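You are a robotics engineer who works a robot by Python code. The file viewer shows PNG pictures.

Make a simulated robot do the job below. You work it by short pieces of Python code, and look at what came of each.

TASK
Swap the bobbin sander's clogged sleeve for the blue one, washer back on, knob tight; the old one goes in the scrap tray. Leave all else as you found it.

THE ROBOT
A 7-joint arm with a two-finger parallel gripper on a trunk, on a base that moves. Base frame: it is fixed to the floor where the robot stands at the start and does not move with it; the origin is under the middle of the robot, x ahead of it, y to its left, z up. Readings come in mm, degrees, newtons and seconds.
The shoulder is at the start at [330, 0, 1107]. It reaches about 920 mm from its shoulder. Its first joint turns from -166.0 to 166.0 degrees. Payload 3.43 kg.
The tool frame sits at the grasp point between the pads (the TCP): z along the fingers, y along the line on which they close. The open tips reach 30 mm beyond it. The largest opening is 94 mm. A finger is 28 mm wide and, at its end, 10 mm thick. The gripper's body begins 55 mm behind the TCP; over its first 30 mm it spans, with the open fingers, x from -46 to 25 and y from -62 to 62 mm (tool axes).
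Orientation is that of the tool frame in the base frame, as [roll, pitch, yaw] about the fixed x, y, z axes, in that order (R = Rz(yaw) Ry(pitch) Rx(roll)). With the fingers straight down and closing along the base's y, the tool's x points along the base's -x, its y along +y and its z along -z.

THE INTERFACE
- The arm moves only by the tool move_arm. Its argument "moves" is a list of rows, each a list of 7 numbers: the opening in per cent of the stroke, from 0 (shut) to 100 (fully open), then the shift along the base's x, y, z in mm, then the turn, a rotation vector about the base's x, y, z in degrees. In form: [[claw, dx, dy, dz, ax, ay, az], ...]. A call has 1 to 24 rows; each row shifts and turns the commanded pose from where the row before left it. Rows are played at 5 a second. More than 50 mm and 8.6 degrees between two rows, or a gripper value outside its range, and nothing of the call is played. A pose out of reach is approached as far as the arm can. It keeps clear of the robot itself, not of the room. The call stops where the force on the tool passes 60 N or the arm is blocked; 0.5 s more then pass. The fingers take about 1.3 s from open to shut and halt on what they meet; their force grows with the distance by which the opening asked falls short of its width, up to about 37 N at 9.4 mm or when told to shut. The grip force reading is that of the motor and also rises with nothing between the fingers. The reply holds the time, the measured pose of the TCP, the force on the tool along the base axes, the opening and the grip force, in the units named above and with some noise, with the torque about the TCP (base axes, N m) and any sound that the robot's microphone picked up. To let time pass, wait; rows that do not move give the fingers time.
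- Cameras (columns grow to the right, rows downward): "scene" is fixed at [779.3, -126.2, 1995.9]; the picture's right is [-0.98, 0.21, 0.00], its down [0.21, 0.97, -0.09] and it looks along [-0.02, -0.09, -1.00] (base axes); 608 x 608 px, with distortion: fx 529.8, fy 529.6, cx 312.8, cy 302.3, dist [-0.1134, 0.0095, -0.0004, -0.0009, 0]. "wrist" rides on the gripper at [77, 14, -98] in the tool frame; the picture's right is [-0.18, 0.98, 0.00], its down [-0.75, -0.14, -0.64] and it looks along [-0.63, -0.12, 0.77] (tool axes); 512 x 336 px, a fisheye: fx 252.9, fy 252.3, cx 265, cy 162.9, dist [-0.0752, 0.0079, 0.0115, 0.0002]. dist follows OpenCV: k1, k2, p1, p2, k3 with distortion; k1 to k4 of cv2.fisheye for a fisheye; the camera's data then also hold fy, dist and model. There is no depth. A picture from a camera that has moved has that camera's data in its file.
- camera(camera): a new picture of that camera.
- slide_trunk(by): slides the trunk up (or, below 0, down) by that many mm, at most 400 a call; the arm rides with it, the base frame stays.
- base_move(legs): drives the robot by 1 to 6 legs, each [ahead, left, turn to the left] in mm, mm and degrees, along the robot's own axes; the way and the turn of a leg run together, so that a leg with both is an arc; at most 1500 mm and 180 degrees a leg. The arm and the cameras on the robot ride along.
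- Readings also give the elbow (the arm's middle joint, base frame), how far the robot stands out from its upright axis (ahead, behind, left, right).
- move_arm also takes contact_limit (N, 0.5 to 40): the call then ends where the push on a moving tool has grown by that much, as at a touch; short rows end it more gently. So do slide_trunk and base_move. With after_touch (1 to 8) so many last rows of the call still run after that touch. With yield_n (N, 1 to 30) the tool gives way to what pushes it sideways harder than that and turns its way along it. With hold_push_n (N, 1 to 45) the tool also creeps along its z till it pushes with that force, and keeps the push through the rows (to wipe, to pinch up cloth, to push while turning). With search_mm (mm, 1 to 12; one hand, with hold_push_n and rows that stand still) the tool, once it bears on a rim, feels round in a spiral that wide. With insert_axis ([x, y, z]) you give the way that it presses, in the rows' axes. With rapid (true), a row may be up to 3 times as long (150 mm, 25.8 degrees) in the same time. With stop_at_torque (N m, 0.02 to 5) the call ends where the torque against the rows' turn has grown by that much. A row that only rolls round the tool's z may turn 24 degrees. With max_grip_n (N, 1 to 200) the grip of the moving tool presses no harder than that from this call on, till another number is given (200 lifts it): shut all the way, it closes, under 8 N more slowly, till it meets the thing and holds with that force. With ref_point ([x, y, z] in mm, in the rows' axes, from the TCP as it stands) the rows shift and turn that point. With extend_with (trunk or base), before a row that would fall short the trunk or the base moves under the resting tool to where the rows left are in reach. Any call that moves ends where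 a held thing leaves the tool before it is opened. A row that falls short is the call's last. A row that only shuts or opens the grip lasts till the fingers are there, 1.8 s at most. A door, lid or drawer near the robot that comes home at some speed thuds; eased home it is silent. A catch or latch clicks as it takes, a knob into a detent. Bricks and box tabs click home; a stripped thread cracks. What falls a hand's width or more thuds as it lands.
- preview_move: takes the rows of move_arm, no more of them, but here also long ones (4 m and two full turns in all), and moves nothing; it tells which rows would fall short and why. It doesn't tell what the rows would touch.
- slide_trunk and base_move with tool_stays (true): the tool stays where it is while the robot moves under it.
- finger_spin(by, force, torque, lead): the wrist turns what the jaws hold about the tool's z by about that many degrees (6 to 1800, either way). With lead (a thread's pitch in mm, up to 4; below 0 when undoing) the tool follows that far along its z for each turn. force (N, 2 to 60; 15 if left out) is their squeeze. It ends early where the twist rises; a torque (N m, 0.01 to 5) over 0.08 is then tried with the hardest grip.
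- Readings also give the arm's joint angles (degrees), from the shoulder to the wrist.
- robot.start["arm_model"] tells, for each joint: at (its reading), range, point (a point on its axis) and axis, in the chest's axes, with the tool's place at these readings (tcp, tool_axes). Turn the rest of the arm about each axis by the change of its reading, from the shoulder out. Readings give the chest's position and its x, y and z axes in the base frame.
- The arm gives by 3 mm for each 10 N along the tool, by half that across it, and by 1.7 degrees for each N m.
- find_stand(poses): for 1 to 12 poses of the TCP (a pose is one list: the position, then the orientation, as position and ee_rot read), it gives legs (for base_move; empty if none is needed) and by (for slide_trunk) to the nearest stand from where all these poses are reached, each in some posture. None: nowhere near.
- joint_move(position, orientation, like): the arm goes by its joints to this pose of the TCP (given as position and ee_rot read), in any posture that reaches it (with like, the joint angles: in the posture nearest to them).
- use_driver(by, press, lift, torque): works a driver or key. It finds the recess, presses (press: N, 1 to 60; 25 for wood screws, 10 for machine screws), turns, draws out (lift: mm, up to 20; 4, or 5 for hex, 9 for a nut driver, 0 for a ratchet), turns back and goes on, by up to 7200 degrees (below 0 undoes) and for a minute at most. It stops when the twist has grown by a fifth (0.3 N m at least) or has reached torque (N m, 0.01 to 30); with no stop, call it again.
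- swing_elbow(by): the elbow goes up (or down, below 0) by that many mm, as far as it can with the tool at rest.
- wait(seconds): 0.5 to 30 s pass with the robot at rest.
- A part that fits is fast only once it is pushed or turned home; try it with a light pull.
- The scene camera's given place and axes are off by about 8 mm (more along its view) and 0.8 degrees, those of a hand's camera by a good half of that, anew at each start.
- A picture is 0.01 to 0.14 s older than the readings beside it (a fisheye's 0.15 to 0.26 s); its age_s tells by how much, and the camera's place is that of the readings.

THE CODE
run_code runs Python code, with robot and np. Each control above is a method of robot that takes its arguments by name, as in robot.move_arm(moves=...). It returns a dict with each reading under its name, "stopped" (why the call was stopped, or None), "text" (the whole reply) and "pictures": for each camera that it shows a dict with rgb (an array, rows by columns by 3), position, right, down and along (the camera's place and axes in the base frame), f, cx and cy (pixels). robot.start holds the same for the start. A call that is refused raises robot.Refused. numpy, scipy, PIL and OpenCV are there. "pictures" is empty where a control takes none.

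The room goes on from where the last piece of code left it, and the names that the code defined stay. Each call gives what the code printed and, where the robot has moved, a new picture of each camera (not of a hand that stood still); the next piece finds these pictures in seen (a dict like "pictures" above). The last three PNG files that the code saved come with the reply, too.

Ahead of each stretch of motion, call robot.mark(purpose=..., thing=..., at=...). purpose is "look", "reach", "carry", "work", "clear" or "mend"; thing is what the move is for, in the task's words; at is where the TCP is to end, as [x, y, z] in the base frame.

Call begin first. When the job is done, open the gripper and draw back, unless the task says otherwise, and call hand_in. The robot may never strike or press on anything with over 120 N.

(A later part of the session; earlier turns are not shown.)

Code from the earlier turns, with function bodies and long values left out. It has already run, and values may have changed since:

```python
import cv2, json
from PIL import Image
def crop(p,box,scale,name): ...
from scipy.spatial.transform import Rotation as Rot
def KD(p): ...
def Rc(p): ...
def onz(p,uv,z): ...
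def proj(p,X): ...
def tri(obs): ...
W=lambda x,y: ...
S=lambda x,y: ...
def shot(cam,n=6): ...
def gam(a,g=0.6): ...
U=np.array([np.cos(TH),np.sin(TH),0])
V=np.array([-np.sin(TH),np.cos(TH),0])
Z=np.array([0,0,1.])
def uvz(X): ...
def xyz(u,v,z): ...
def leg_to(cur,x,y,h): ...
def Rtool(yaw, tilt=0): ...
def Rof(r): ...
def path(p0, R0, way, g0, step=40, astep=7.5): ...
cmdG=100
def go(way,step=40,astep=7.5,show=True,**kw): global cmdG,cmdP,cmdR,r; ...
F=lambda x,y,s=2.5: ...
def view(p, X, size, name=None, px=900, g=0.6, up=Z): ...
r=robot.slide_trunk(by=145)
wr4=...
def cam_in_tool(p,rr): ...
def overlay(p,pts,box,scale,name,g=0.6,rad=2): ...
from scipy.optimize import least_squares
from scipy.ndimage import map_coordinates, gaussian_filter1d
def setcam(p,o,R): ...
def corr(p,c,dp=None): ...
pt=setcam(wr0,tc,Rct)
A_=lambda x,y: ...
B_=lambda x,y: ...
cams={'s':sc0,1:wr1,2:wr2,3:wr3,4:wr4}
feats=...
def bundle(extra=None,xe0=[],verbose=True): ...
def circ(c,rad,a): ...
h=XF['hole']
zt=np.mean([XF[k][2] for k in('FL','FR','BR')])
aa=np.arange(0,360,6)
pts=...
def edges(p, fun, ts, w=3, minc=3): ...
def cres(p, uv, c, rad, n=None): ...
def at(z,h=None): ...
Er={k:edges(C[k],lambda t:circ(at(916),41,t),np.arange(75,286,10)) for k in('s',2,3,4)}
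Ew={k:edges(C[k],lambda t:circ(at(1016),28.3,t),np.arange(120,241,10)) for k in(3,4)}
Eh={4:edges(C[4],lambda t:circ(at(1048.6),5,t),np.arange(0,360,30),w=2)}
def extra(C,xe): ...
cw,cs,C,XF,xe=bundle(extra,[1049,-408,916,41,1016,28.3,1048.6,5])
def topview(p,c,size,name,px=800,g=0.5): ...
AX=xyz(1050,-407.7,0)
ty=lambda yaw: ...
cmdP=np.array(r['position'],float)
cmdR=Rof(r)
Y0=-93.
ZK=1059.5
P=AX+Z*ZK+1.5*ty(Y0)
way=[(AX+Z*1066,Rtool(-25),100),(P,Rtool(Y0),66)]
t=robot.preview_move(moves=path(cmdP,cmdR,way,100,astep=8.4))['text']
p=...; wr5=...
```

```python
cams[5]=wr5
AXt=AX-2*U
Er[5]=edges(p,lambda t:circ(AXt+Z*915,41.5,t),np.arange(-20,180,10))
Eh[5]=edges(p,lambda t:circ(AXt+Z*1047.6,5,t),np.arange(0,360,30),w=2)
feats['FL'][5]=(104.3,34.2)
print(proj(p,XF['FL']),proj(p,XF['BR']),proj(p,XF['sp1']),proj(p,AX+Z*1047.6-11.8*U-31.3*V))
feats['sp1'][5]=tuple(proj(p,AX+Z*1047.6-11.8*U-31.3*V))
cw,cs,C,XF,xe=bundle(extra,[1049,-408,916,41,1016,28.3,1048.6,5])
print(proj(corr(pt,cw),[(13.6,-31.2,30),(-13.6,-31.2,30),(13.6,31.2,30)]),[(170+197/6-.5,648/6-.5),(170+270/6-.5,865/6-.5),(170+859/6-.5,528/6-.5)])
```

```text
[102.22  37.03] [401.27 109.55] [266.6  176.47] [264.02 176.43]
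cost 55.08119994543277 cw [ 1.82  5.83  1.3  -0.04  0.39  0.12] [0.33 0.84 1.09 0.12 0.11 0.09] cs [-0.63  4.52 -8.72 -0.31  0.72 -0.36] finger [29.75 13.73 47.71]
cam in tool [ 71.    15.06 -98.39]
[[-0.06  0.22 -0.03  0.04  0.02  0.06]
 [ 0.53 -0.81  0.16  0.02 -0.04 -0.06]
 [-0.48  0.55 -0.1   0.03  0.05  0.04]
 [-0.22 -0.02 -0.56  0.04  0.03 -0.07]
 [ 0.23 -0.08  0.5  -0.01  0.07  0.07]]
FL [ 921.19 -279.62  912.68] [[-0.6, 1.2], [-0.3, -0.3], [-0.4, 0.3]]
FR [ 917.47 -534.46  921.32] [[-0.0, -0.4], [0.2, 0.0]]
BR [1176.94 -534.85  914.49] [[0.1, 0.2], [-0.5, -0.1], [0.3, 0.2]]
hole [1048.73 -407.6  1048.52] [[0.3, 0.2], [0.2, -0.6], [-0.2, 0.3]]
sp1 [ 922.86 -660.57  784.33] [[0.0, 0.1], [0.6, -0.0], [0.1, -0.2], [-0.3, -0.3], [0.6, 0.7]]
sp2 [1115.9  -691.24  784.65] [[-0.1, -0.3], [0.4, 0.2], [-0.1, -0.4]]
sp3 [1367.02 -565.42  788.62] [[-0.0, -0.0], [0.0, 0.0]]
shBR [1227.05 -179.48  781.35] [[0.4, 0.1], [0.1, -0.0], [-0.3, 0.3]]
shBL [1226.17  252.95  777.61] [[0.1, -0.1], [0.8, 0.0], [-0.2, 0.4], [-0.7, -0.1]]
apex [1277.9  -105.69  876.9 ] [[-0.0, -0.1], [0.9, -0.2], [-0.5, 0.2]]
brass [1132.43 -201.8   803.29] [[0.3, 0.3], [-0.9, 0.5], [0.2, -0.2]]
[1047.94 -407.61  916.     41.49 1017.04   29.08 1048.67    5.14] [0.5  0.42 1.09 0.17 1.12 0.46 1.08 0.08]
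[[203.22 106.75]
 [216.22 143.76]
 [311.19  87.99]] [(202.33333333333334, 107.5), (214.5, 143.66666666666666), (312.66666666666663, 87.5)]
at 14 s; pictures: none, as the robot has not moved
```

```python
AX=xyz(1048,-407.6,0)
cmdP=np.array(r['position'],float);cmdR=Rof(r)
P=AX+Z*1060.3+1.5*ty(Y0)
robot.mark(purpose='work',thing='knob',at=P.round().tolist())
def brief(r,tag=''):
    print(tag,'t',r['t'],'uvz',uvz(r['position']),'rot',r['ee_rot'],'F',uvz(r['contact_force']),'T',uvz(r['torque']),'w',r['width'],r['finger_force'],'q7',r['joint angles'][6],'stop',r['stopped'])
    for l in r['text'].split('\n'):
        if l.split(':')[0] not in('t','position','ee_rot','contact_force','torque','width','finger_force','joint angles','elbow','trunk travel left (down, up)','robot x, y, heading','stands out','chest position','chest axes',"joints allow a turn about the tool's z of"): print('   >>',l)
go([(P,Rtool(Y0),52),(P,Rtool(Y0),0)],show=False);brief(r,'grip')
yaw=Y0
def turn(by,dz,g,per,ecc=1.5,hold=0,**kw):
    global yaw,r,cmdP,cmdR
    n=int(np.ceil(abs(by)/per));rows=[]
    for i in range(n):
        d=ecc*(ty(yaw+by*(i+1)/n)-ty(yaw+by*i/n))+Z*dz/n
        rows.append([g]+d.tolist()+[0,0,by/n])
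    rows+=[[g,0,0,0,0,0,0]]*hold
    r=robot.move_arm(moves=rows,**kw)
    if r['stopped']:
        cmdP=np.array(r['position'],float);cmdR=Rof(r)
        y=r['ee_rot'][2]-180;mid=yaw+by/2;yaw=y+360*np.round((mid-y)/360)
    else:
        yaw+=by;cmdP=cmdP+np.sum(rows,0)[1:4];cmdR=Rot.from_euler('z',by,degrees=True)*cmdR
    return r
turn(48,0.3,0,6,stop_at_torque=1.5);brief(r,'break')
```

```text
grip t 15.6 uvz [1050.2  -408.77 1060.9 ] rot [-179.8, 0.0, 86.8] F [ 3.51 -1.22  0.  ] T [ 0.03 -0.01  0.04] w 41.2 35.8 q7 139.8 stop None
break t 17.6 uvz [1050.17 -407.31 1059.1 ] rot [-179.8, 0.1, 135.0] F [3.33 0.48 1.4 ] T [-0.05  0.05 -0.06] w 41.2 36.8 q7 91.9 stop None
at 18 s; pictures: scene, wrist
```

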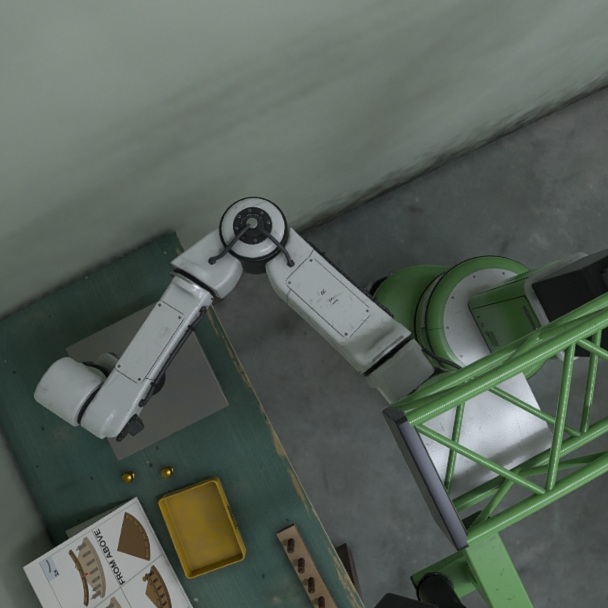

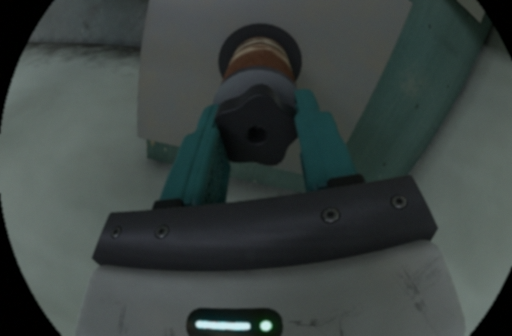

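```python
def turn(by,dz,g,per,ecc=1.5,hold=0,shift=np.zeros(3),pre=[],post=[],**kw):
    global yaw,r,cmdP,cmdR,cmdG
    n=int(np.ceil(abs(by)/per));rows=[list(x) for x in pre]
    for i in range(n):
        d=ecc*(ty(yaw+by*(i+1)/n)-ty(yaw+by*i/n))+(Z*dz+shift)/n
        rows.append([g]+d.tolist()+[0,0,by/n])
    rows+=[[g,0,0,0,0,0,0]]*hold+[list(x) for x in post]
    r=robot.move_arm(moves=rows,**kw);cmdG=rows[-1][0]
    if r['stopped']:
        cmdP=np.array(r['position'],float);cmdR=Rof(r)
        y=r['ee_rot'][2]-180;mid=yaw+by/2;yaw=y+360*np.round((mid-y)/360)
    else:
        yaw+=by;cmdP=cmdP+np.sum(rows,0)[1:4];cmdR=Rot.from_euler('z',by,degrees=True)*cmdR
    return r
try:
    turn(240,1.7,0,22,hold=3,shift=0.5*U,stop_at_torque=1.0);brief(r,'stroke1')
except robot.Refused as e: print('refused',e)
wr6=shot('wrist');r6=r;p=corr(wr6,cw)
def unwrap(p,c,rad,z0,z1):
    a=np.arange(0,360,.5);zz=np.arange(z1,z0,-.3)
    A,ZZ=np.meshgrid(np.radians(a),zz);N=np.cos(A)[...,None]*U+np.sin(A)[...,None]*V
    Pw=c+rad*N+ZZ[...,None]*Z
    m=proj(p,Pw.reshape(-1,3)).reshape(*A.shape,2).astype(np.float32)
    im=gam(cv2.remap(p['rgb'],m[...,0],m[...,1],cv2.INTER_CUBIC));im[((p['position']-Pw)*N).sum(-1)<0]=0
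    return im
Image.fromarray(np.vstack([unwrap(q,AX,27,916,985) for q in (C['s'],C[4],C[5],p)])).save('a.png')
overlay(p,[],(170,0,350,170),6,'b.png')
```

```text
stroke1 t 20.4 uvz [1048.27 -411.06 1060.4 ] rot [-179.8, 0.0, 15.1] F [-3.41 -1.19  0.3 ] T [ 0.01 -0.05 -0.07] w 41.2 37.0 q7 -148.6 stop None
   >> mean force: [-3.26, -1.19, -0.11]
at 20 s; pictures: scene, wrist, a.png, b.png
```

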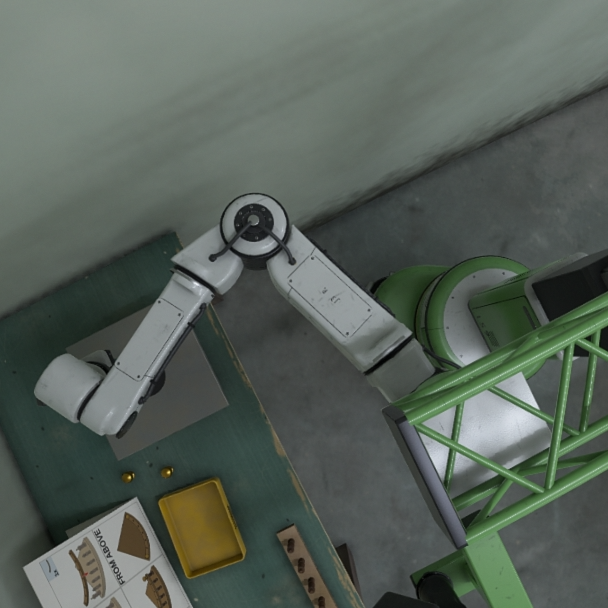

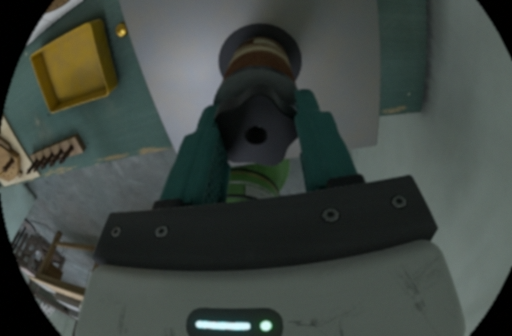

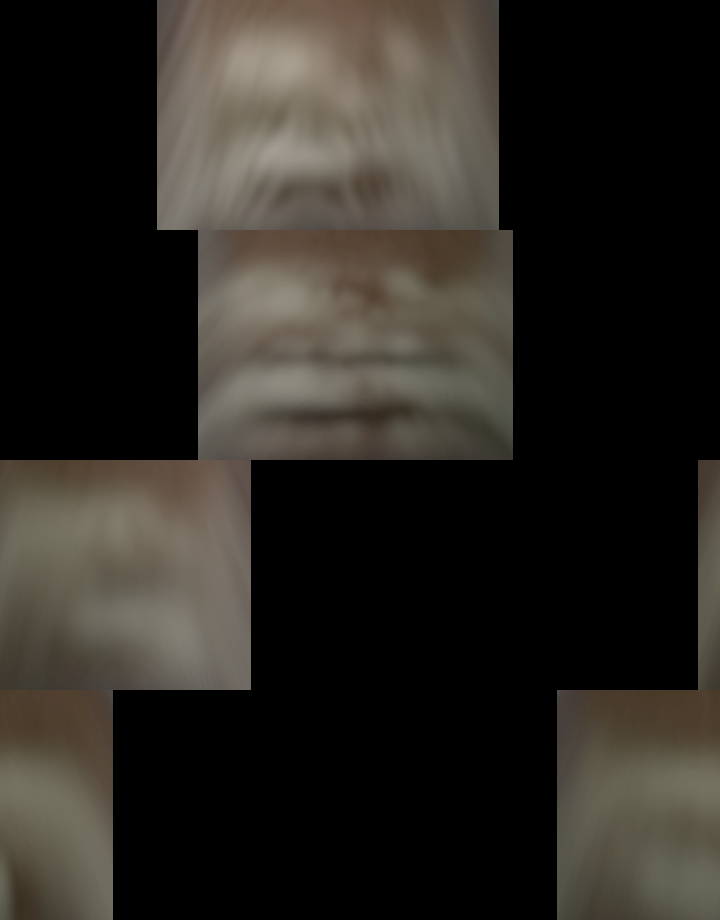

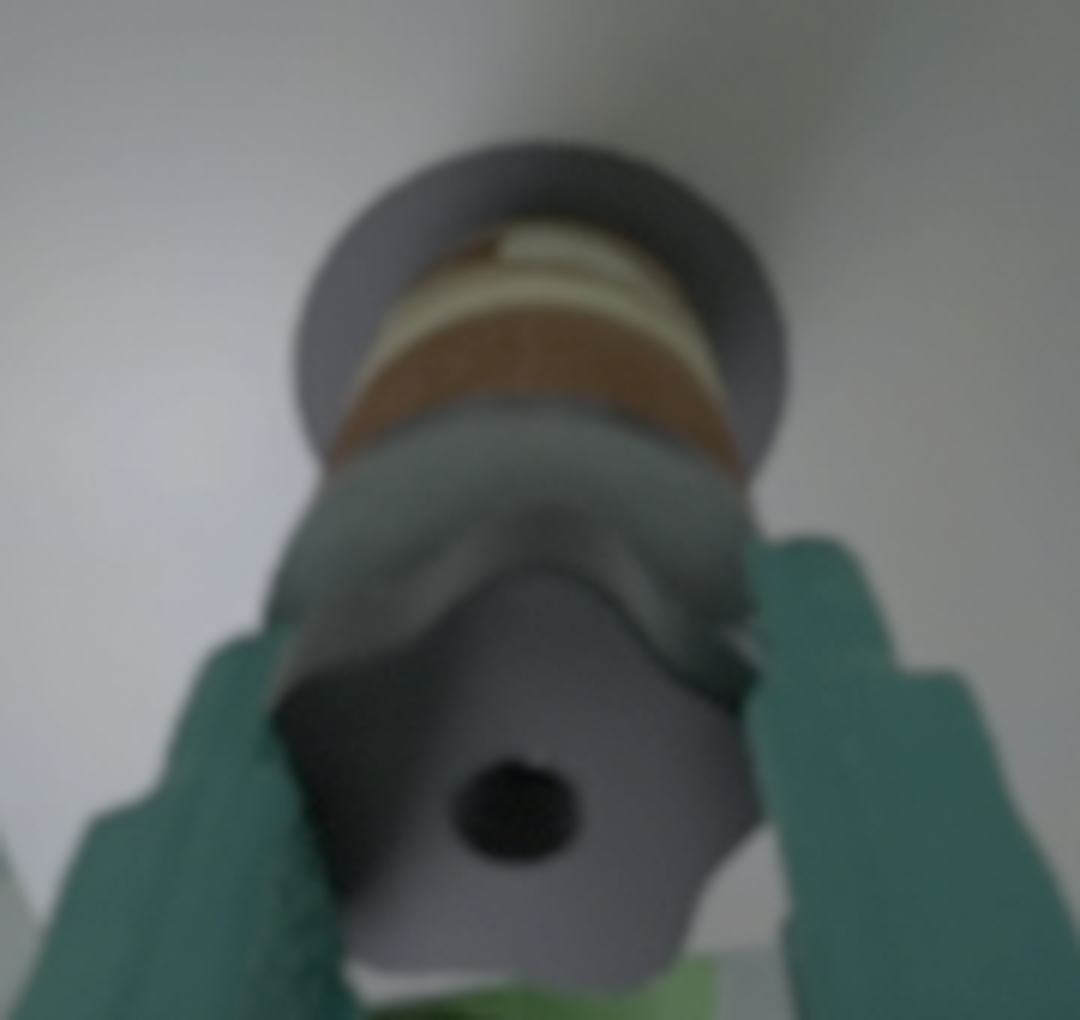

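```python
Z6=[0]*6
def back(by,g=0,shift=np.zeros(3)):
    turn(by,0,58,23.9 if abs(by)%24 else 24,pre=[[58]+Z6],post=[[g]+Z6],shift=shift);brief(r,'regrip')
back(-288,shift=-0.25*U)
turn(288,3.0,0,24,hold=3,stop_at_torque=1.0);brief(r,'stroke2');print(uvz(cmdP),yaw)
```

```text
regrip t 25.3 uvz [1051.03 -408.36 1062.4 ] rot [-179.9, 0.0, 86.9] F [-0.54 -0.48  1.6 ] T [-0.02 -0.01  0.01] w 41.2 36.8 q7 139.7 stop None
stroke2 t 28.4 uvz [1048.87 -411.94 1063.6 ] rot [-179.9, 0.1, 14.9] F [-0.85 -0.09 -3.5 ] T [-0.03 -0.    0.  ] w 41.2 37.0 q7 -148.5 stop None
   >> mean force: [-0.45, 0.07, -3.86]
[1048.26 -409.1  1065.3 ] 195.0
at 28 s; pictures: scene, wrist
```

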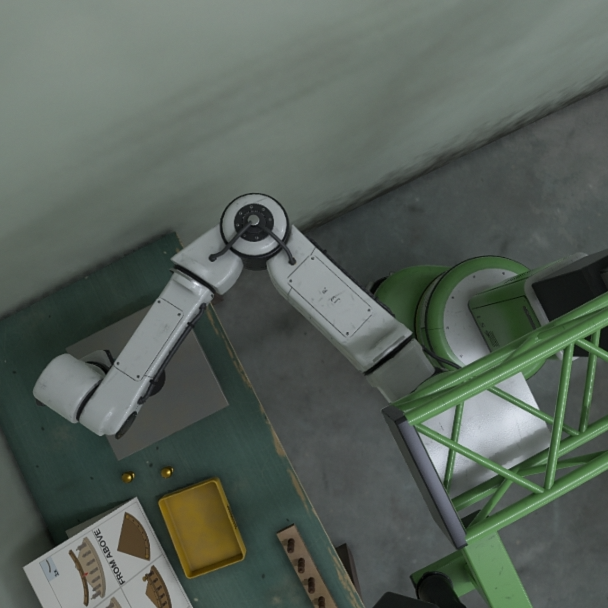

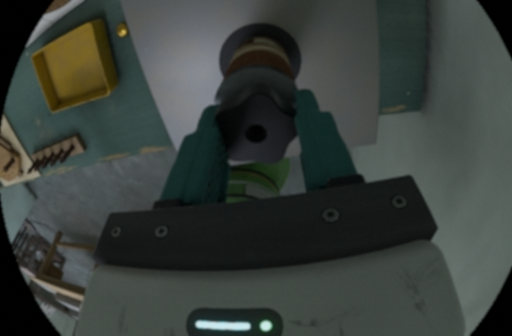

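```python
nst=2
for i in range(3):
    back(-288,shift=-1.2*Z)
    turn(288,3.0,0,24,hold=3,stop_at_torque=1.0);nst+=1;brief(r,'stroke%d'%nst);print(uvz(cmdP),yaw)
    if r['stopped'] or r['mean force'][2]>-2.3: break
```

```text
regrip t 33.5 uvz [1051.5  -407.76 1064.  ] rot [-179.6, -0.3, 87.0] F [-0.72  0.81  1.3 ] T [-0.02  0.01 -0.01] w 41.0 37.2 q7 139.6 stop None
stroke3 t 36.6 uvz [1048.13 -409.99 1064.6 ] rot [-179.8, -0.4, 15.3] F [-2.76 -2.28  0.4 ] T [ 0.03 -0.03  0.01] w 41.0 37.2 q7 -148.8 stop None
   >> mean force: [-1.04, -2.02, 0.43]
[1048.26 -409.1  1067.1 ] 195.0
at 37 s; pictures: scene, wrist
```

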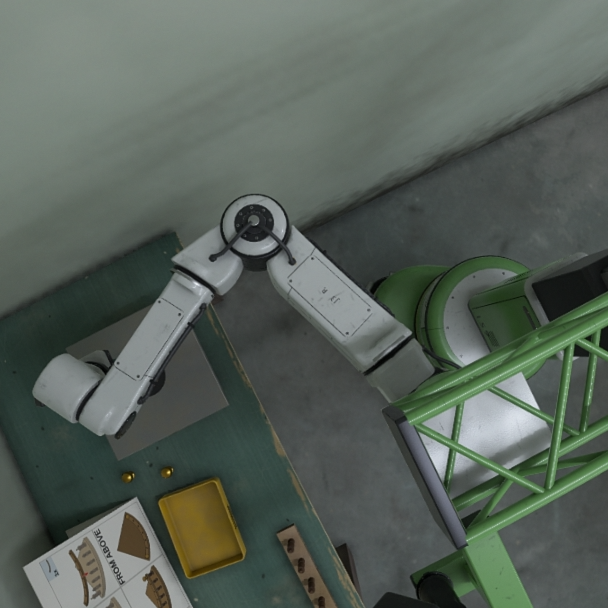

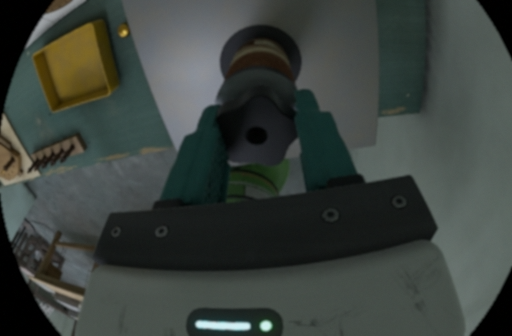

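```python
P=cmdP+Z*20
go([(cmdP+Z*4,cmdR,0)],step=1,show=False,contact_limit=6);brief(r,'pull')
```

```text
pull t 38.0 uvz [1048.13 -409.99 1064.6 ] rot [-179.8, -0.4, 15.3] F [-0.4  -1.14 -0.3 ] T [ 0.01 -0.03  0.07] w 41.0 36.7 q7 -148.9 stop stopped in row 4: the force on the tool changed by as much as was asked; the commanded pose now lies on the row's line, as far along as the tool got
   >> stopped in row 4: the force on the tool changed by as much as was asked; the commanded pose now lies on the row's line, as far along as the tool got
at 38 s; pictures: scene, wrist
```

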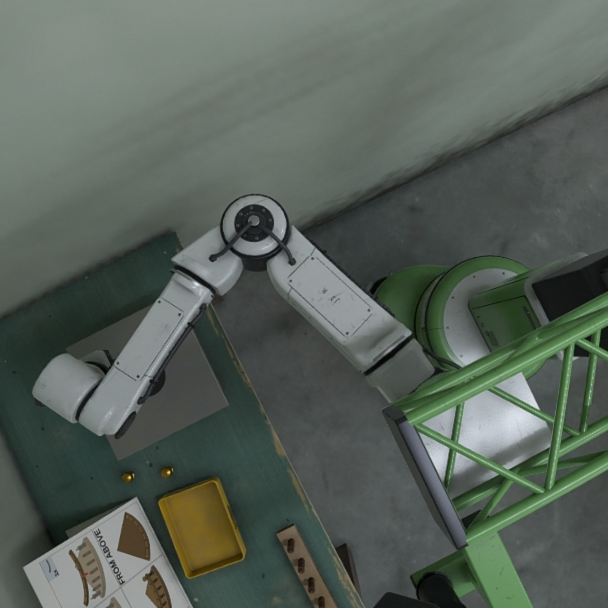

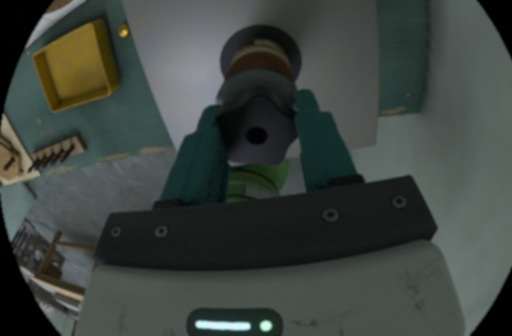

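```python
cmdP=xyz(1048.26,-409.1,1065.5);cmdR=Rtool(195)
first=True
for i in range(3):
    back(-288,shift=(0 if first else -2.7)*Z);first=False
    turn(288,4.3,0,24,hold=3,stop_at_torque=1.0);nst+=1;brief(r,'stroke%d'%nst);print(uvz(cmdP),yaw)
    if r['stopped'] or r['mean force'][2]>-2.0: break
```

```text
regrip t 43.4 uvz [1051.28 -408.22 1064.9 ] rot [-179.5, -0.2, 87.2] F [-1.41  0.16  0.1 ] T [ 0.01 -0.01  0.03] w 41.0 37.0 q7 139.4 stop None
stroke4 t 46.5 uvz [1050.34 -410.25 1064.6 ] rot [-179.8, -0.4, 15.1] F [  1.52  -4.11 -10.7 ] T [-0.03 -0.07 -0.04] w 41.0 37.0 q7 -148.4 stop None
   >> mean force: [1.89, -3.04, -10.44]
[1048.26 -409.1  1069.8 ] 195.0
regrip t 52.3 uvz [1051.68 -409.46 1069.1 ] rot [-179.9, -0.1, 86.7] F [-0.85 -0.09  4.8 ] T [0.03 0.04 0.  ] w 41.0 37.2 q7 139.6 stop None
stroke5 t 55.4 uvz [1047.83 -410.74 1070.3 ] rot [180.0, 0.1, 15.1] F [-5.53 -3.42 -4.6 ] T [ 0.22 -0.27 -0.01] w 41.0 37.0 q7 -148.5 stop None
   >> mean force: [-3.15, -3.54, -5.36]
[1048.26 -409.1  1071.4 ] 195.0
regrip t 61.5 uvz [1051.29 -409.36 1069.6 ] rot [-179.7, -0.4, 86.9] F [-0.43  0.73 -2.1 ] T [-0.   -0.04  0.  ] w 41.0 36.7 q7 139.7 stop None
stroke6 t 64.6 uvz [1049.24 -410.48 1075.6 ] rot [180.0, 0.0, 14.9] F [-1.77 -0.47 -0.4 ] T [-0.01  0.03  0.01] w 41.0 37.0 q7 -148.3 stop None
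   >> mean force: [-1.7, -0.77, -0.35]
[1048.26 -409.1  1073.  ] 195.0
at 65 s; pictures: scene, wrist
```

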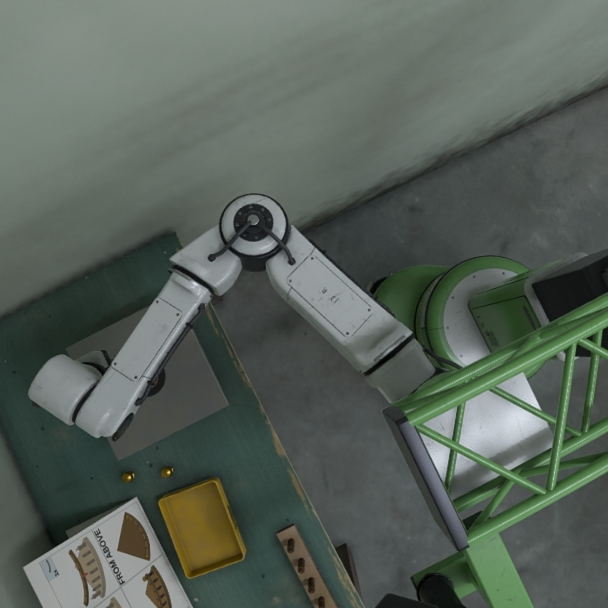

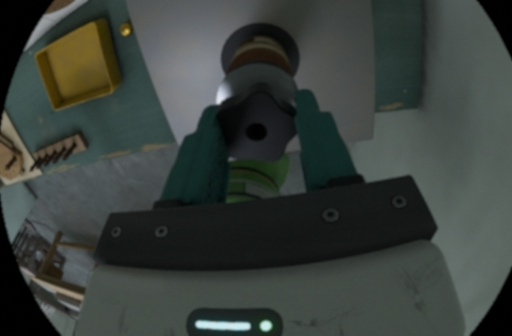

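```python
cmdP=xyz(1048.26,-409.1,1075.)
KN=xyz(1128,-322,916)
robot.mark(purpose='carry',thing='knob',at=(KN+Z*37).round().tolist())
go([(cmdP+Z*22,cmdR,0)],step=5,show=False,contact_limit=7);brief(r,'lift')
wr7=shot('wrist');r7=r
ptc=corr(pt,cw)
def tool_cam(p):
    # camera in a frame with z up (tool x flipped, z flipped): X=-x_tool, Y=y_tool, Z=-z_tool
    D=np.diag([-1.,1,-1]);q=setcam(p,D@ptc['position'],D@Rc(ptc));return q
def knob_curve(c,ph,t,r0=20.6,r1=1.9):
    t=np.atleast_1d(t);rad=r0+r1*np.cos(np.radians(5*(t-ph)))
    return np.array(c)+np.c_[rad*np.cos(np.radians(t)),rad*np.sin(np.radians(t)),0*t]
q=tool_cam(wr7)
overlay(q,np.vstack([knob_curve([0,-1.5,-12],90,aa),circ([0,-1.5,-12],5.1,aa)]),(190,60,320,180),7,'a.png',rad=1,g=.45)
overlay(C[5],np.vstack([knob_curve(AX+Z*1048.6,15-90,aa),circ(AX+Z*1048.6,5.1,aa)]),(190,60,320,180),7,'b.png',rad=1,g=.45)
```

```text
lift t 66.7 uvz [1050.96 -410.62 1097.1 ] rot [-179.9, -0.1, 14.8] F [-0.36  0.61 -0.4 ] T [-0.02  0.01  0.01] w 41.0 37.6 q7 -148.1 stop None
at 67 s; pictures: scene, wrist, a.png, b.png
```

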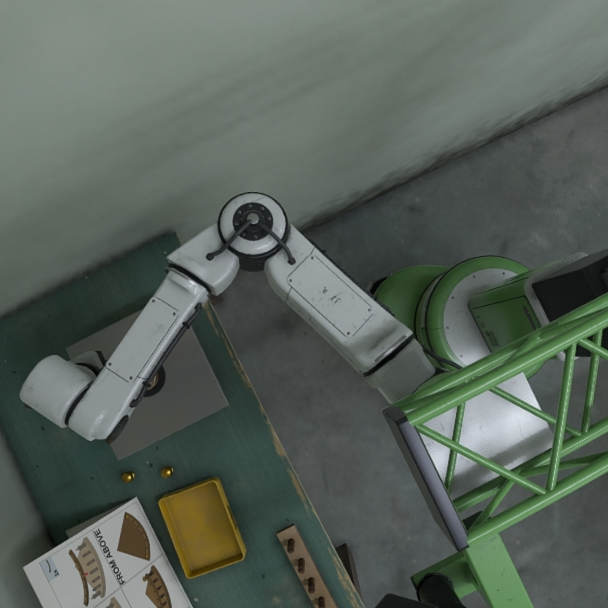

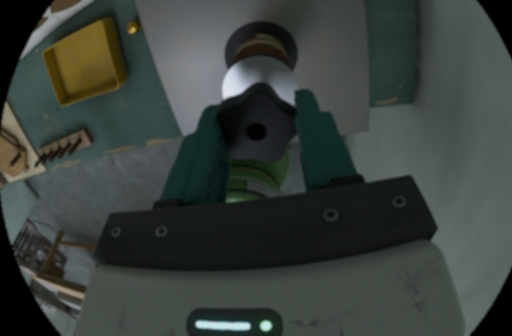

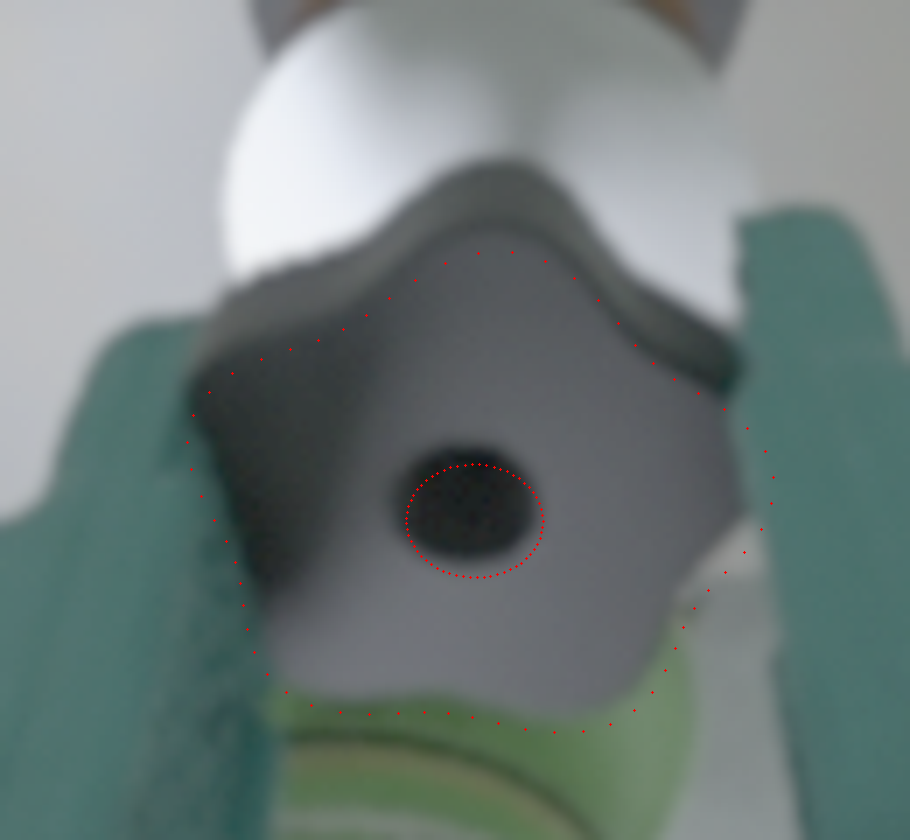

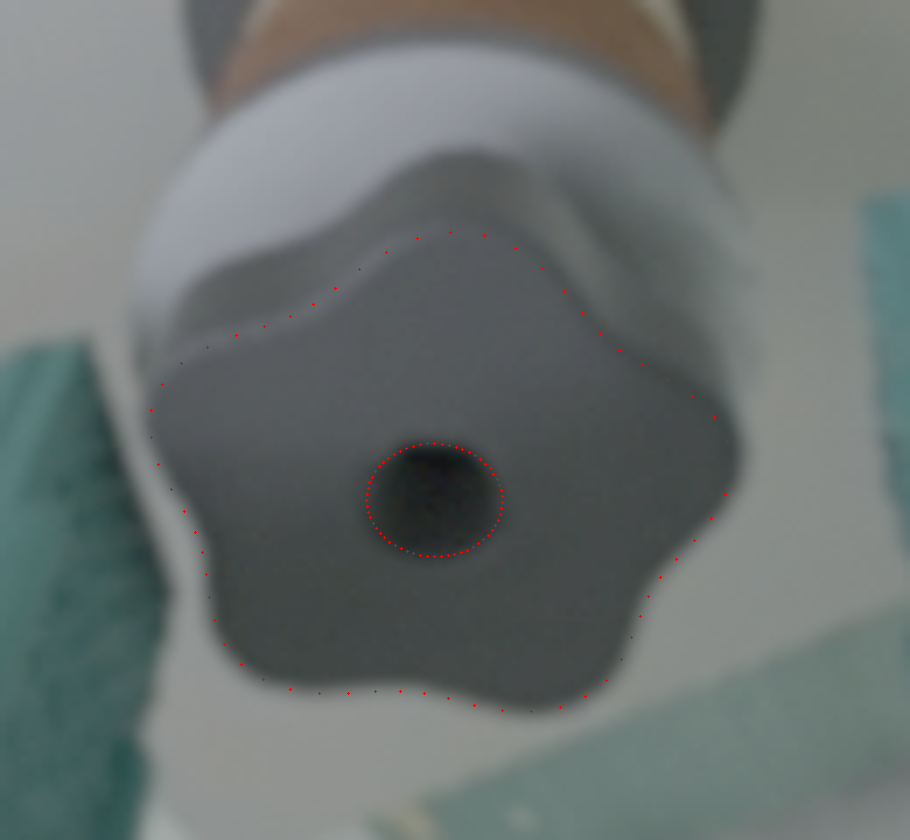

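```python
def sync():
    global cmdP,cmdR
    cmdP=np.array(r['position'],float)
sync()
KN=xyz(1138,-319,916)
robot.mark(purpose='carry',thing='knob',at=(KN+Z*37).round().tolist())
R_=Rtool(195)
go([(xyz(1105,-352,1085),R_,0),(xyz(1130,-327,1050),R_,0),(KN+Z*95,R_,0),(KN+Z*62,R_,0),(KN+Z*46,R_,0)],show=False);brief(r,'over')
go([(KN+Z*32,R_,0)],step=1.5,show=False,contact_limit=3);brief(r,'touch')
```

```text
over t 69.0 uvz [1137.21 -317.96  962.  ] rot [-179.9, -0.3, 15.3] F [-0.22 -0.05 -1.1 ] T [0.03 0.01 0.  ] w 41.0 36.8 q7 -142.5 stop None
touch t 70.8 uvz [1136.77 -318.06  954.3 ] rot [-179.8, -0.3, 15.3] F [-1.35  0.76  0.7 ] T [0.02 0.03 0.  ] w 41.0 36.9 q7 -142.7 stop stopped in row 7: the force on the tool changed by as much as was asked; the commanded pose now lies on the row's line, as far along as the tool got
   >> stopped in row 7: the force on the tool changed by as much as was asked; the commanded pose now lies on the row's line, as far along as the tool got
at 71 s; pictures: scene, wrist
```

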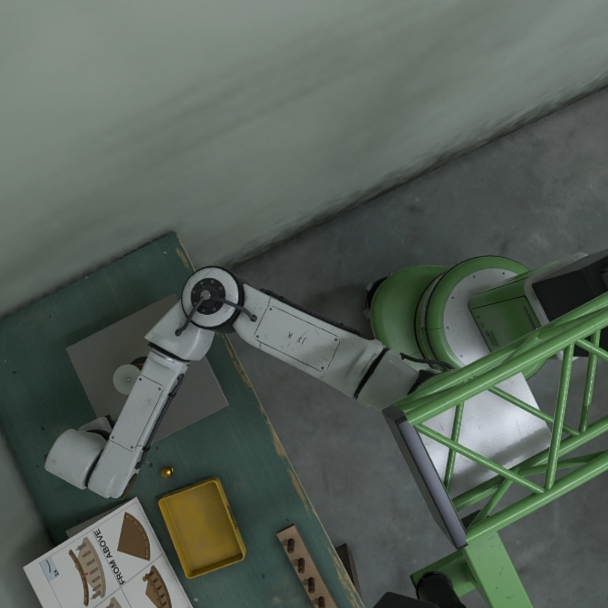

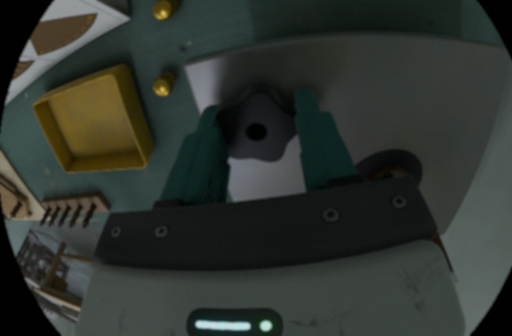

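```python
cmdR=Rtool(195);KNtcp=np.array(r['position'])
robot.mark(purpose='clear',thing='knob',at=(cmdP+Z*55).round().tolist())
p0=cmdP.copy()
go([(p0,cmdR,62),(p0+Z*15,cmdR,82),(p0+Z*55,cmdR,82)],show=False);brief(r,'up')
wr8=shot('wrist');r8=r
robot.mark(purpose='reach',thing='washer',at=(AX+Z*1048).round().tolist())
go([(xyz(1122,-334,1068),Rtool(147),82),(xyz(1090,-366,1088),Rtool(99),82),(AX+Z*1082,Rtool(15),82)],astep=24,show=False);brief(r,'over')
wr9=shot('wrist');r9=r;p=corr(wr9,cw)
overlay(p,np.vstack([circ(AX+Z*1024,29,aa),circ(AX+Z*1038,5,aa),circ(AX+Z*916,41.5,aa)]),(190,10,330,150),7,'a.png',rad=1)
overlay(p,[],(190,10,330,150),7,'b.png',rad=1)
overlay(corr(wr8,cw),[],(100,0,512,220),3,'c.png',rad=1)
```

```text
up t 72.5 uvz [1136.4  -316.31 1011.3 ] rot [-179.9, -0.3, 15.2] F [0.37 0.22 0.1 ] T [ 0.03  0.   -0.02] w 77.1 0.0 q7 -141.6 stop None
Traceback (most recent call last):
  File "code25", line 7, in <module>
    go([(xyz(1122,-334,1068),Rtool(147),82),(xyz(1090,-366,1088),Rtool(99),82),(AX+Z*1082,Rtool(15),82)],astep=24,show=False);brief(r,'over')
    ~~^^^^^^^^^^^^^^^^^^^^^^^^^^^^^^^^^^^^^^^^^^^^^^^^^^^^^^^^^^^^^^^^^^^^^^^^^^^^^^^^^^^^^^^^^^^^^^^^^^^^^^^^^^^^^^^^^^^^^^^
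  File "code7", line 6, in go
    r=robot.move_arm(moves=rows[i:i+24],**kw)
Refused: row 1 steps farther than a row can; nothing moved
at 73 s; pictures: scene, wrist
```

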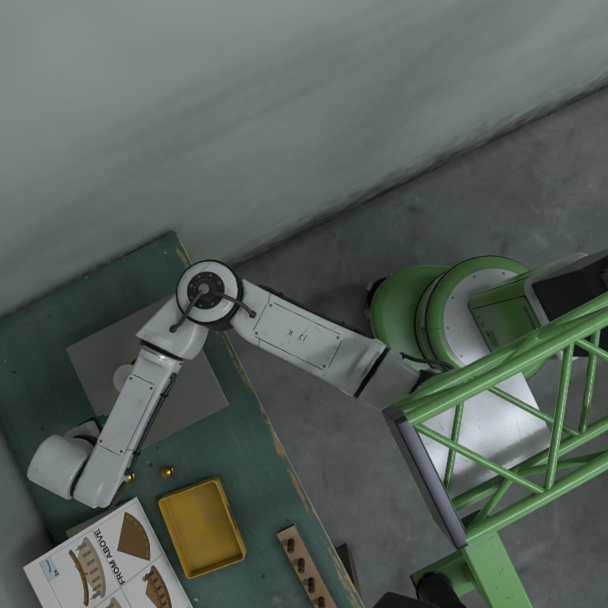

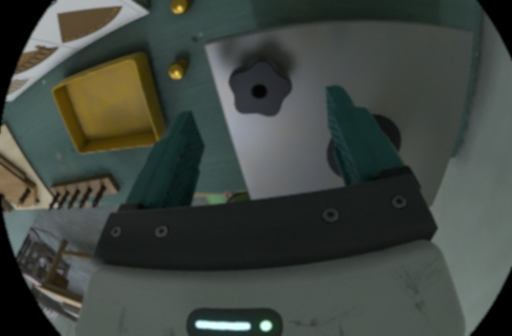

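```python
sync()
go([(xyz(1124,-330,1068),Rtool(153),82),(xyz(1095,-360,1086),Rtool(119),82),(AX+Z*1080,Rtool(60),82)],astep=8.5,show=False);brief(r,'over')
wr9=shot('wrist');r9=r;p=corr(wr9,cw)
overlay(p,np.vstack([circ(AX+Z*1024,29,aa),circ(AX+Z*1038,5,aa),circ(AX+Z*916,41.5,aa)]),(190,10,330,150),7,'a.png',rad=1)
overlay(p,[],(190,10,330,150),7,'b.png',rad=1)
overlay(corr(wr8,cw),[],(0,0,512,220),2,'c.png',rad=1)
```

```text
over t 76.3 uvz [1050.27 -409.3  1077.7 ] rot [-179.7, -0.2, -120.1] F [0.22 0.05 0.8 ] T [-0.01 -0.05  0.  ] w 77.1 0.0 q7 -13.2 stop None
at 76 s; pictures: scene, wrist, a.png, b.png, c.png
```

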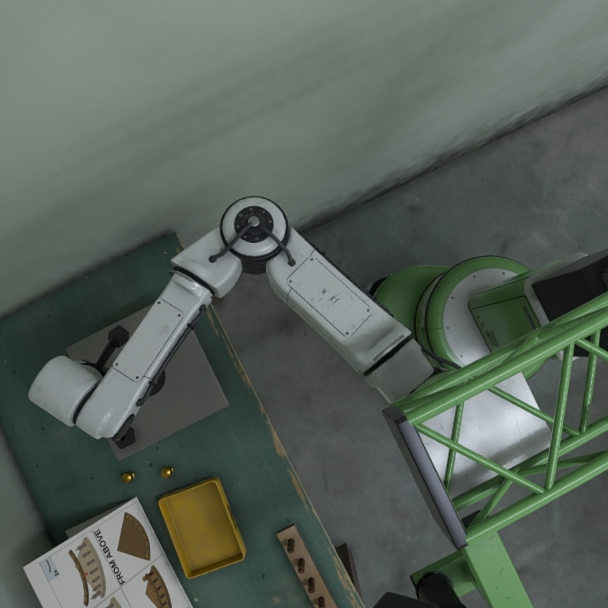

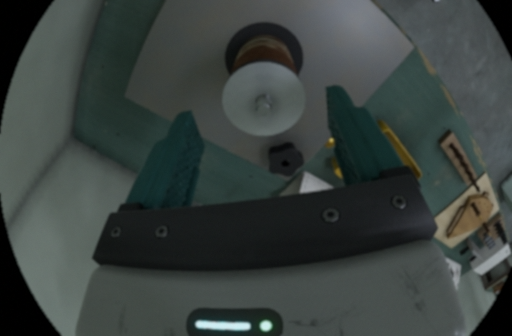

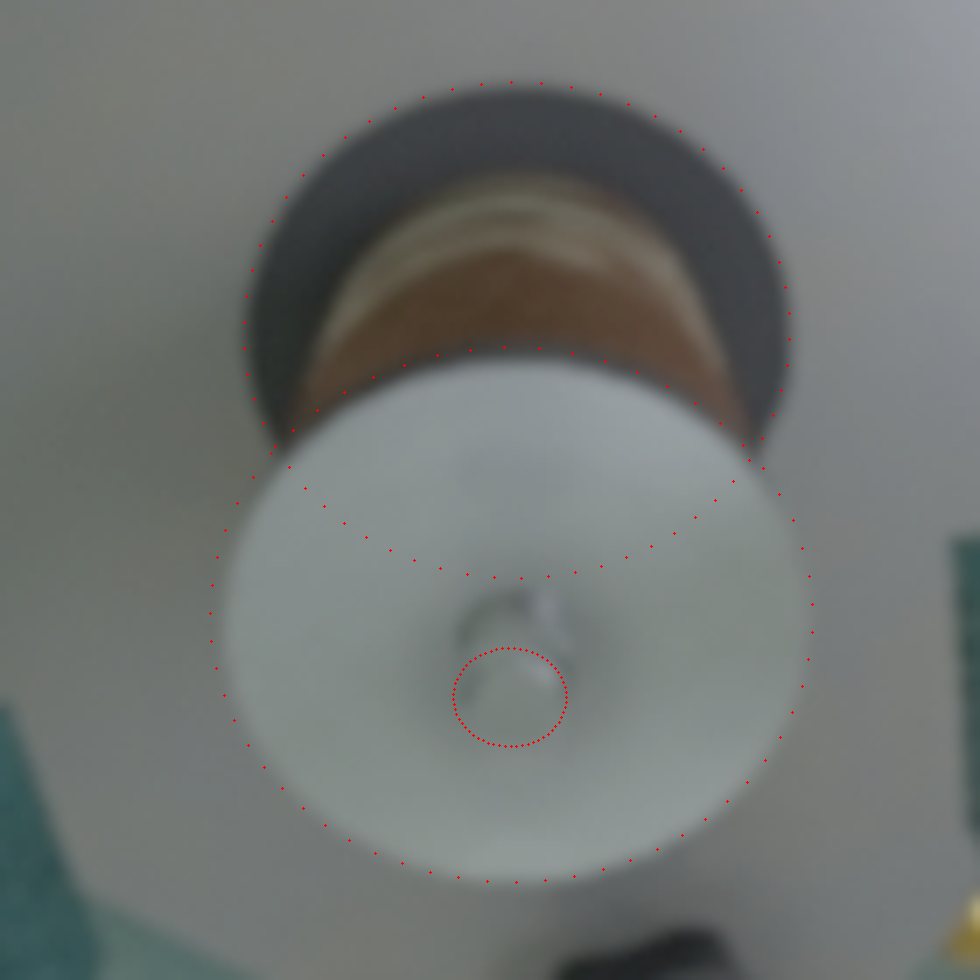

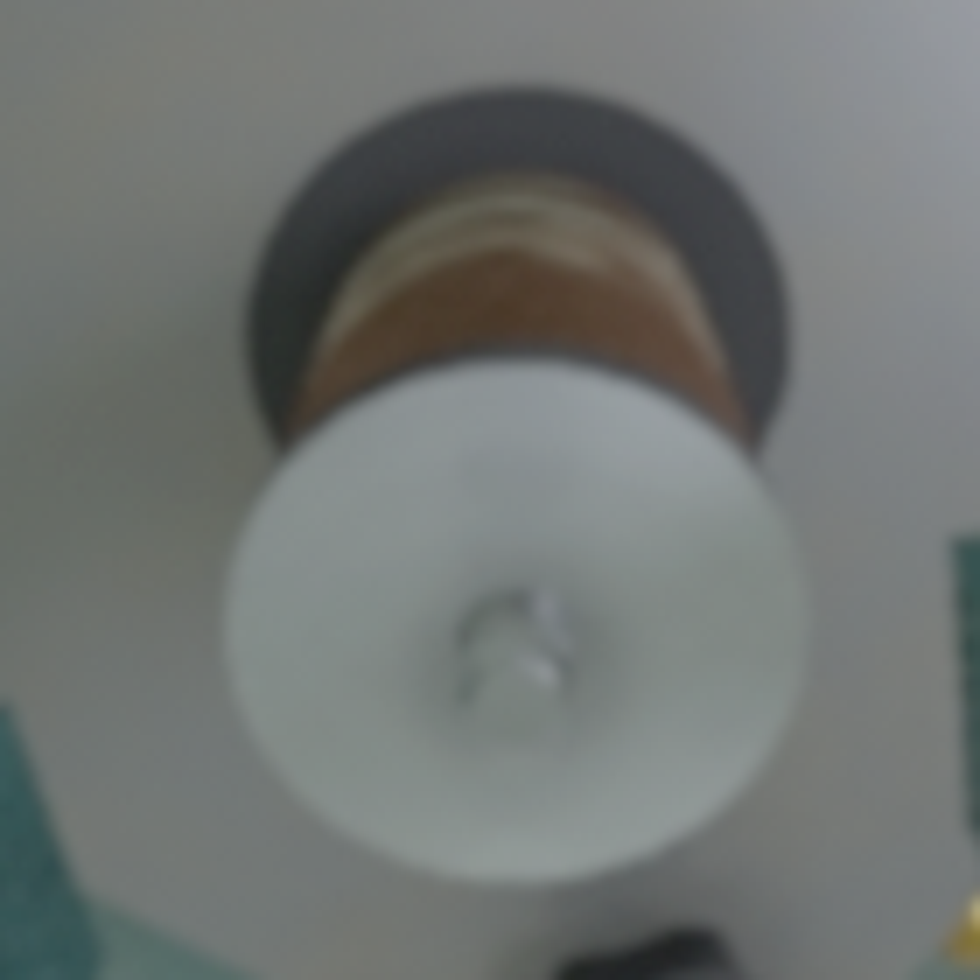

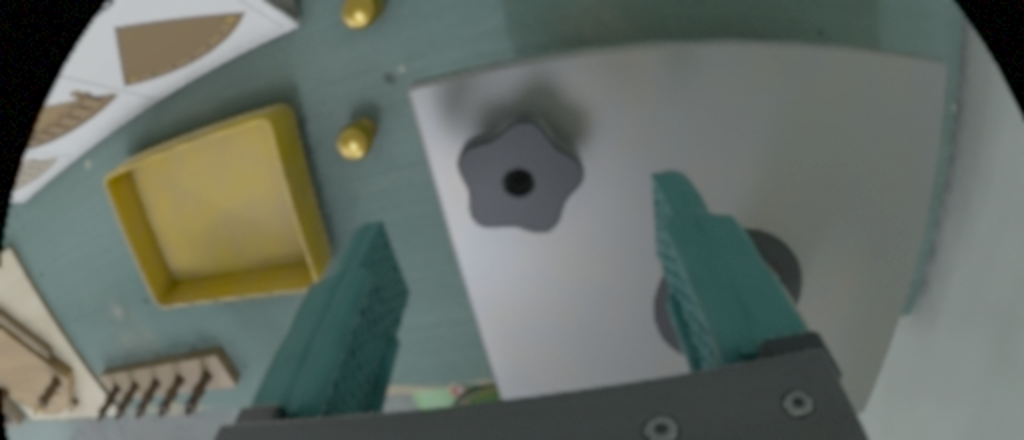

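```python
def tcp_of(p):
    # TCP that goes with a corrected wrist picture
    Rt=Rc(p)@Rc(ptc).T;return p['position']-Rt@ptc['position']
def fit(p,items,c0,free_r=False,fixz=None,it=2,w=3):
    # items: (dz, radius, angles); common vertical axis
    c=np.array(c0,float);rad=np.array([i[1] for i in items],float)
    for k in range(it):
        E=[edges(p,lambda t:circ(c+Z*i[0],rr,t),i[2],w=w if k==0 else 1.5) for i,rr in zip(items,rad)]
        def f(x):
            rs=x[3:] if free_r else rad
            return np.concatenate([cres(p,e,x[:3]+Z*i[0],rr) for e,i,rr in zip(E,items,rs)]+([[(x[2]-fixz)*10]] if fixz else []))
        o=least_squares(f,np.r_[c,rad] if free_r else c,loss='soft_l1',f_scale=.3);c=o.x[:3]
        if free_r: rad=o.x[3:]
    return c,rad,np.sqrt(np.mean(o.fun**2)),[len(e) for e in E]
def near(p,c,half=100,st=8):
    d=p['position']-c;a=np.degrees(np.arctan2(d@V,d@U));return np.arange(a-half,a+half+.1,st)
c,rad,rms,n=fit(p,[(0,28,near(p,AX,120)+180)],AX+Z*1024.5,True,1024.5);print(uvz(c),rad,rms,n)
c,rad,rms,n=fit(p,[(0,28,aa)],AX+Z*1024.5,True,1024.5);print(uvz(c),rad,rms,n)
c,rad,rms,n=fit(p,[(0,28,aa)],AX+Z*1024.5);print(uvz(c),rad,rms,n,uvz(tcp_of(p)))
for w_ in (wr4,wr5,wr6,wr7,wr9):
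    q=corr(w_,cw);c,rad,rms,n=fit(q,[(0,41.2,near(q,AX,95))],AX+Z*916.5,True,916.5);print('ring',uvz(c),rad,rms,n)
c,rad,rms,n=fit(p,[(0,28,aa),(-108,41.1,near(p,AX,95))],AX+Z*1024.5);print(uvz(c),rad,rms,n)
```

```text
[1048.22 -406.84 1024.5 ] [27.98] 0.09859762607232238 [31]
[1048.09 -406.93 1024.5 ] [28.06] 0.16923184332216493 [60]
[1047.97 -407.01 1024.8 ] [28.] 0.17063628155420466 [60] [1048.09 -408.61 1078.87]
ring [1048.23 -407.76  916.5 ] [41.48] 0.07667853721128853 [24]
ring [1048.14 -407.43  916.5 ] [41.4] 0.06952668037971878 [24]
ring [1050.14 -407.15  916.5 ] [41.34] 0.06975830821987893 [24]
ring [1049.25 -406.88  916.5 ] [41.21] 0.07609646289019607 [24]
ring [1048.29 -407.05  916.5 ] [41.44] 0.06500523594002873 [24]
[1047.89 -407.09 1024.98] [28.  41.1] 0.18570697717677465 [60, 24]
at 76 s; pictures: none, as the robot has not moved
```

```python
for k,w_ in ((6,wr6),(7,wr7),(9,wr9)):
    cams[k]=w_;q=corr(w_,cw);Er[k]=edges(q,lambda t:circ(AX+Z*916.5,41.4,t),near(q,AX,95,10))
Et={9:edges(p,lambda t:circ(AX+Z*1024.5,28,t),near(p,AX,120,10)+180)}
def extra(C,xe):
    c=xyz(xe[0],xe[1],0)
    return np.concatenate([cres(C[k],e,c+Z*xe[2],xe[3]) for k,e in Er.items()]+[cres(C[k],e,c+Z*xe[4],xe[5]) for k,e in Ew.items()]+[cres(C[k],e,c+Z*xe[6],xe[7]) for k,e in Eh.items()]+[cres(C[k],e,c+Z*xe[8],xe[5]) for k,e in Et.items()])/.3
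del feats['FL'][5],feats['sp1'][5]
cw,cs,C,XF,xe=bundle(extra,[1049,-408,916,41,1016,28.3,1048.6,5,1024.5]);ptc=corr(pt,cw)
p=corr(wr9,cw)
c,rad,rms,n=fit(p,[(0,xe[5],near(p,AX,120)+180),(xe[2]-xe[8],xe[3],near(p,AX,95))],AX+Z*1024.5);print(uvz(c),rms,uvz(tcp_of(p)))
```

```text
cost 90.37017404789921 cw [1.8  6.22 2.34 0.17 0.4  0.16] [0.28 0.79 1.03 0.1  0.09 0.08] cs [-0.29  6.01 -7.88 -0.19  0.65 -0.6 ] finger [29.68 13.62 47.43]
cam in tool [ 70.05  14.86 -97.85]
[[ 0.02  0.11  0.08  0.03 -0.02  0.05]
 [ 0.46 -0.56  0.12  0.04  0.   -0.05]
 [-0.63  0.63 -0.16  0.02  0.03  0.08]
 [-0.09  0.36 -0.52  0.03  0.07 -0.02]
 [ 0.71  0.24 -0.03  0.1   0.09  0.02]
 [-0.75 -0.19  0.17 -0.02  0.08  0.01]
 [-0.08 -0.16  0.26 -0.02  0.02  0.01]
 [ 0.28 -0.46  0.02  0.03  0.   -0.02]]
FL [ 918.63 -281.66  914.28] [[-0.1, -0.0], [0.1, -0.0]]
FR [ 918.82 -534.84  919.29] [[-0.0, -0.4], [0.2, 0.0]]
BR [1178.56 -534.49  912.36] [[0.1, 0.1], [-0.4, -0.1], [0.3, 0.2]]
hole [1049.36 -407.18 1047.91] [[0.1, 0.2], [0.3, -0.3], [-0.2, 0.2]]
sp1 [ 924.77 -662.22  781.03] [[-0.0, -0.0], [0.2, 0.3], [0.1, -0.2], [-0.3, 0.1]]
sp2 [1118.41 -692.08  781.24] [[-0.0, -0.4], [0.4, 0.2], [-0.1, -0.3]]
sp3 [1370.12 -565.12  784.14] [[-0.0, -0.2], [0.2, 0.0]]
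shBR [1226.4  -178.75  780.35] [[0.4, 0.1], [0.1, 0.0], [-0.4, 0.3]]
shBL [1224.68  252.01  777.53] [[0.3, -0.1], [0.8, 0.0], [-0.3, 0.5], [-0.8, -0.2]]
apex [1277.12 -104.85  875.86] [[-0.2, -0.2], [1.0, -0.2], [-0.3, 0.0]]
brass [1131.71 -201.38  802.95] [[0.3, 0.3], [-0.9, 0.6], [0.2, -0.3]]
[1048.56 -407.14  914.94   41.52 1015.33   27.93 1048.18    5.1  1024.05] [0.32 0.26 0.94 0.14 0.96 0.15 1.01 0.06 1.13]
[1048.33 -406.73 1024.07] 0.1031269649064478 [1048.09 -408.61 1078.87]
at 76 s; pictures: none, as the robot has not moved
```

```python
AX=xyz(1048.45,-407,0);ZT=915.
def look(n=4):
    p=corr(shot('wrist',n),cw);return p
def true_tcp(): return tcp_of(corr(robot.camera(camera='wrist')['pictures']['wrist'],cw))
def sync():
    global cmdP
    cmdP=true_tcp()
sync()
P=AX+Z*1046.8
robot.mark(purpose='reach',thing='washer',at=P.round().tolist())
go([(P+Z*6,cmdR,75),(P,cmdR,75)],step=20,show=False);brief(r,'down');print(uvz(true_tcp()))
p=look();c,rad,rms,n=fit(p,[(0,28,near(p,AX,60)+180),(-109,41.5,near(p,AX,95))],AX+Z*1024);print(uvz(c),rms,uvz(tcp_of(p)))
d=c+Z*22.8-tcp_of(p);print('off',uvz(d))
if np.linalg.norm(d)<3:
    go([(cmdP+(d if np.linalg.norm(d)>.7 else 0),cmdR,0)],show=False);brief(r,'grip')
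    pw=look();print(uvz(tcp_of(pw)))
    overlay(pw,[],(170,10,350,180),6,'a.png')
```

```text
down t 77.3 uvz [1048.44 -408.   1045.1 ] rot [-179.7, -0.2, -120.1] F [ 0.77 -0.2  -0.3 ] T [ 0.02 -0.01 -0.01] w 69.9 0.1 q7 -13.2 stop None
[1048.18 -406.7  1047.87]
[1049.67 -406.5  1022.88] 0.20794280622417138 [1048.18 -406.7  1047.87]
off [ 1.49  0.19 -2.18]
grip t 78.7 uvz [1049.99 -407.99 1043.5 ] rot [-179.8, -0.2, -120.1] F [-0.85 -0.09  0.1 ] T [-0.    0.02 -0.04] w 54.1 37.0 q7 -13.3 stop None
[1050.52 -407.61 1046.76]
at 79 s; pictures: scene, wrist, a.png
```

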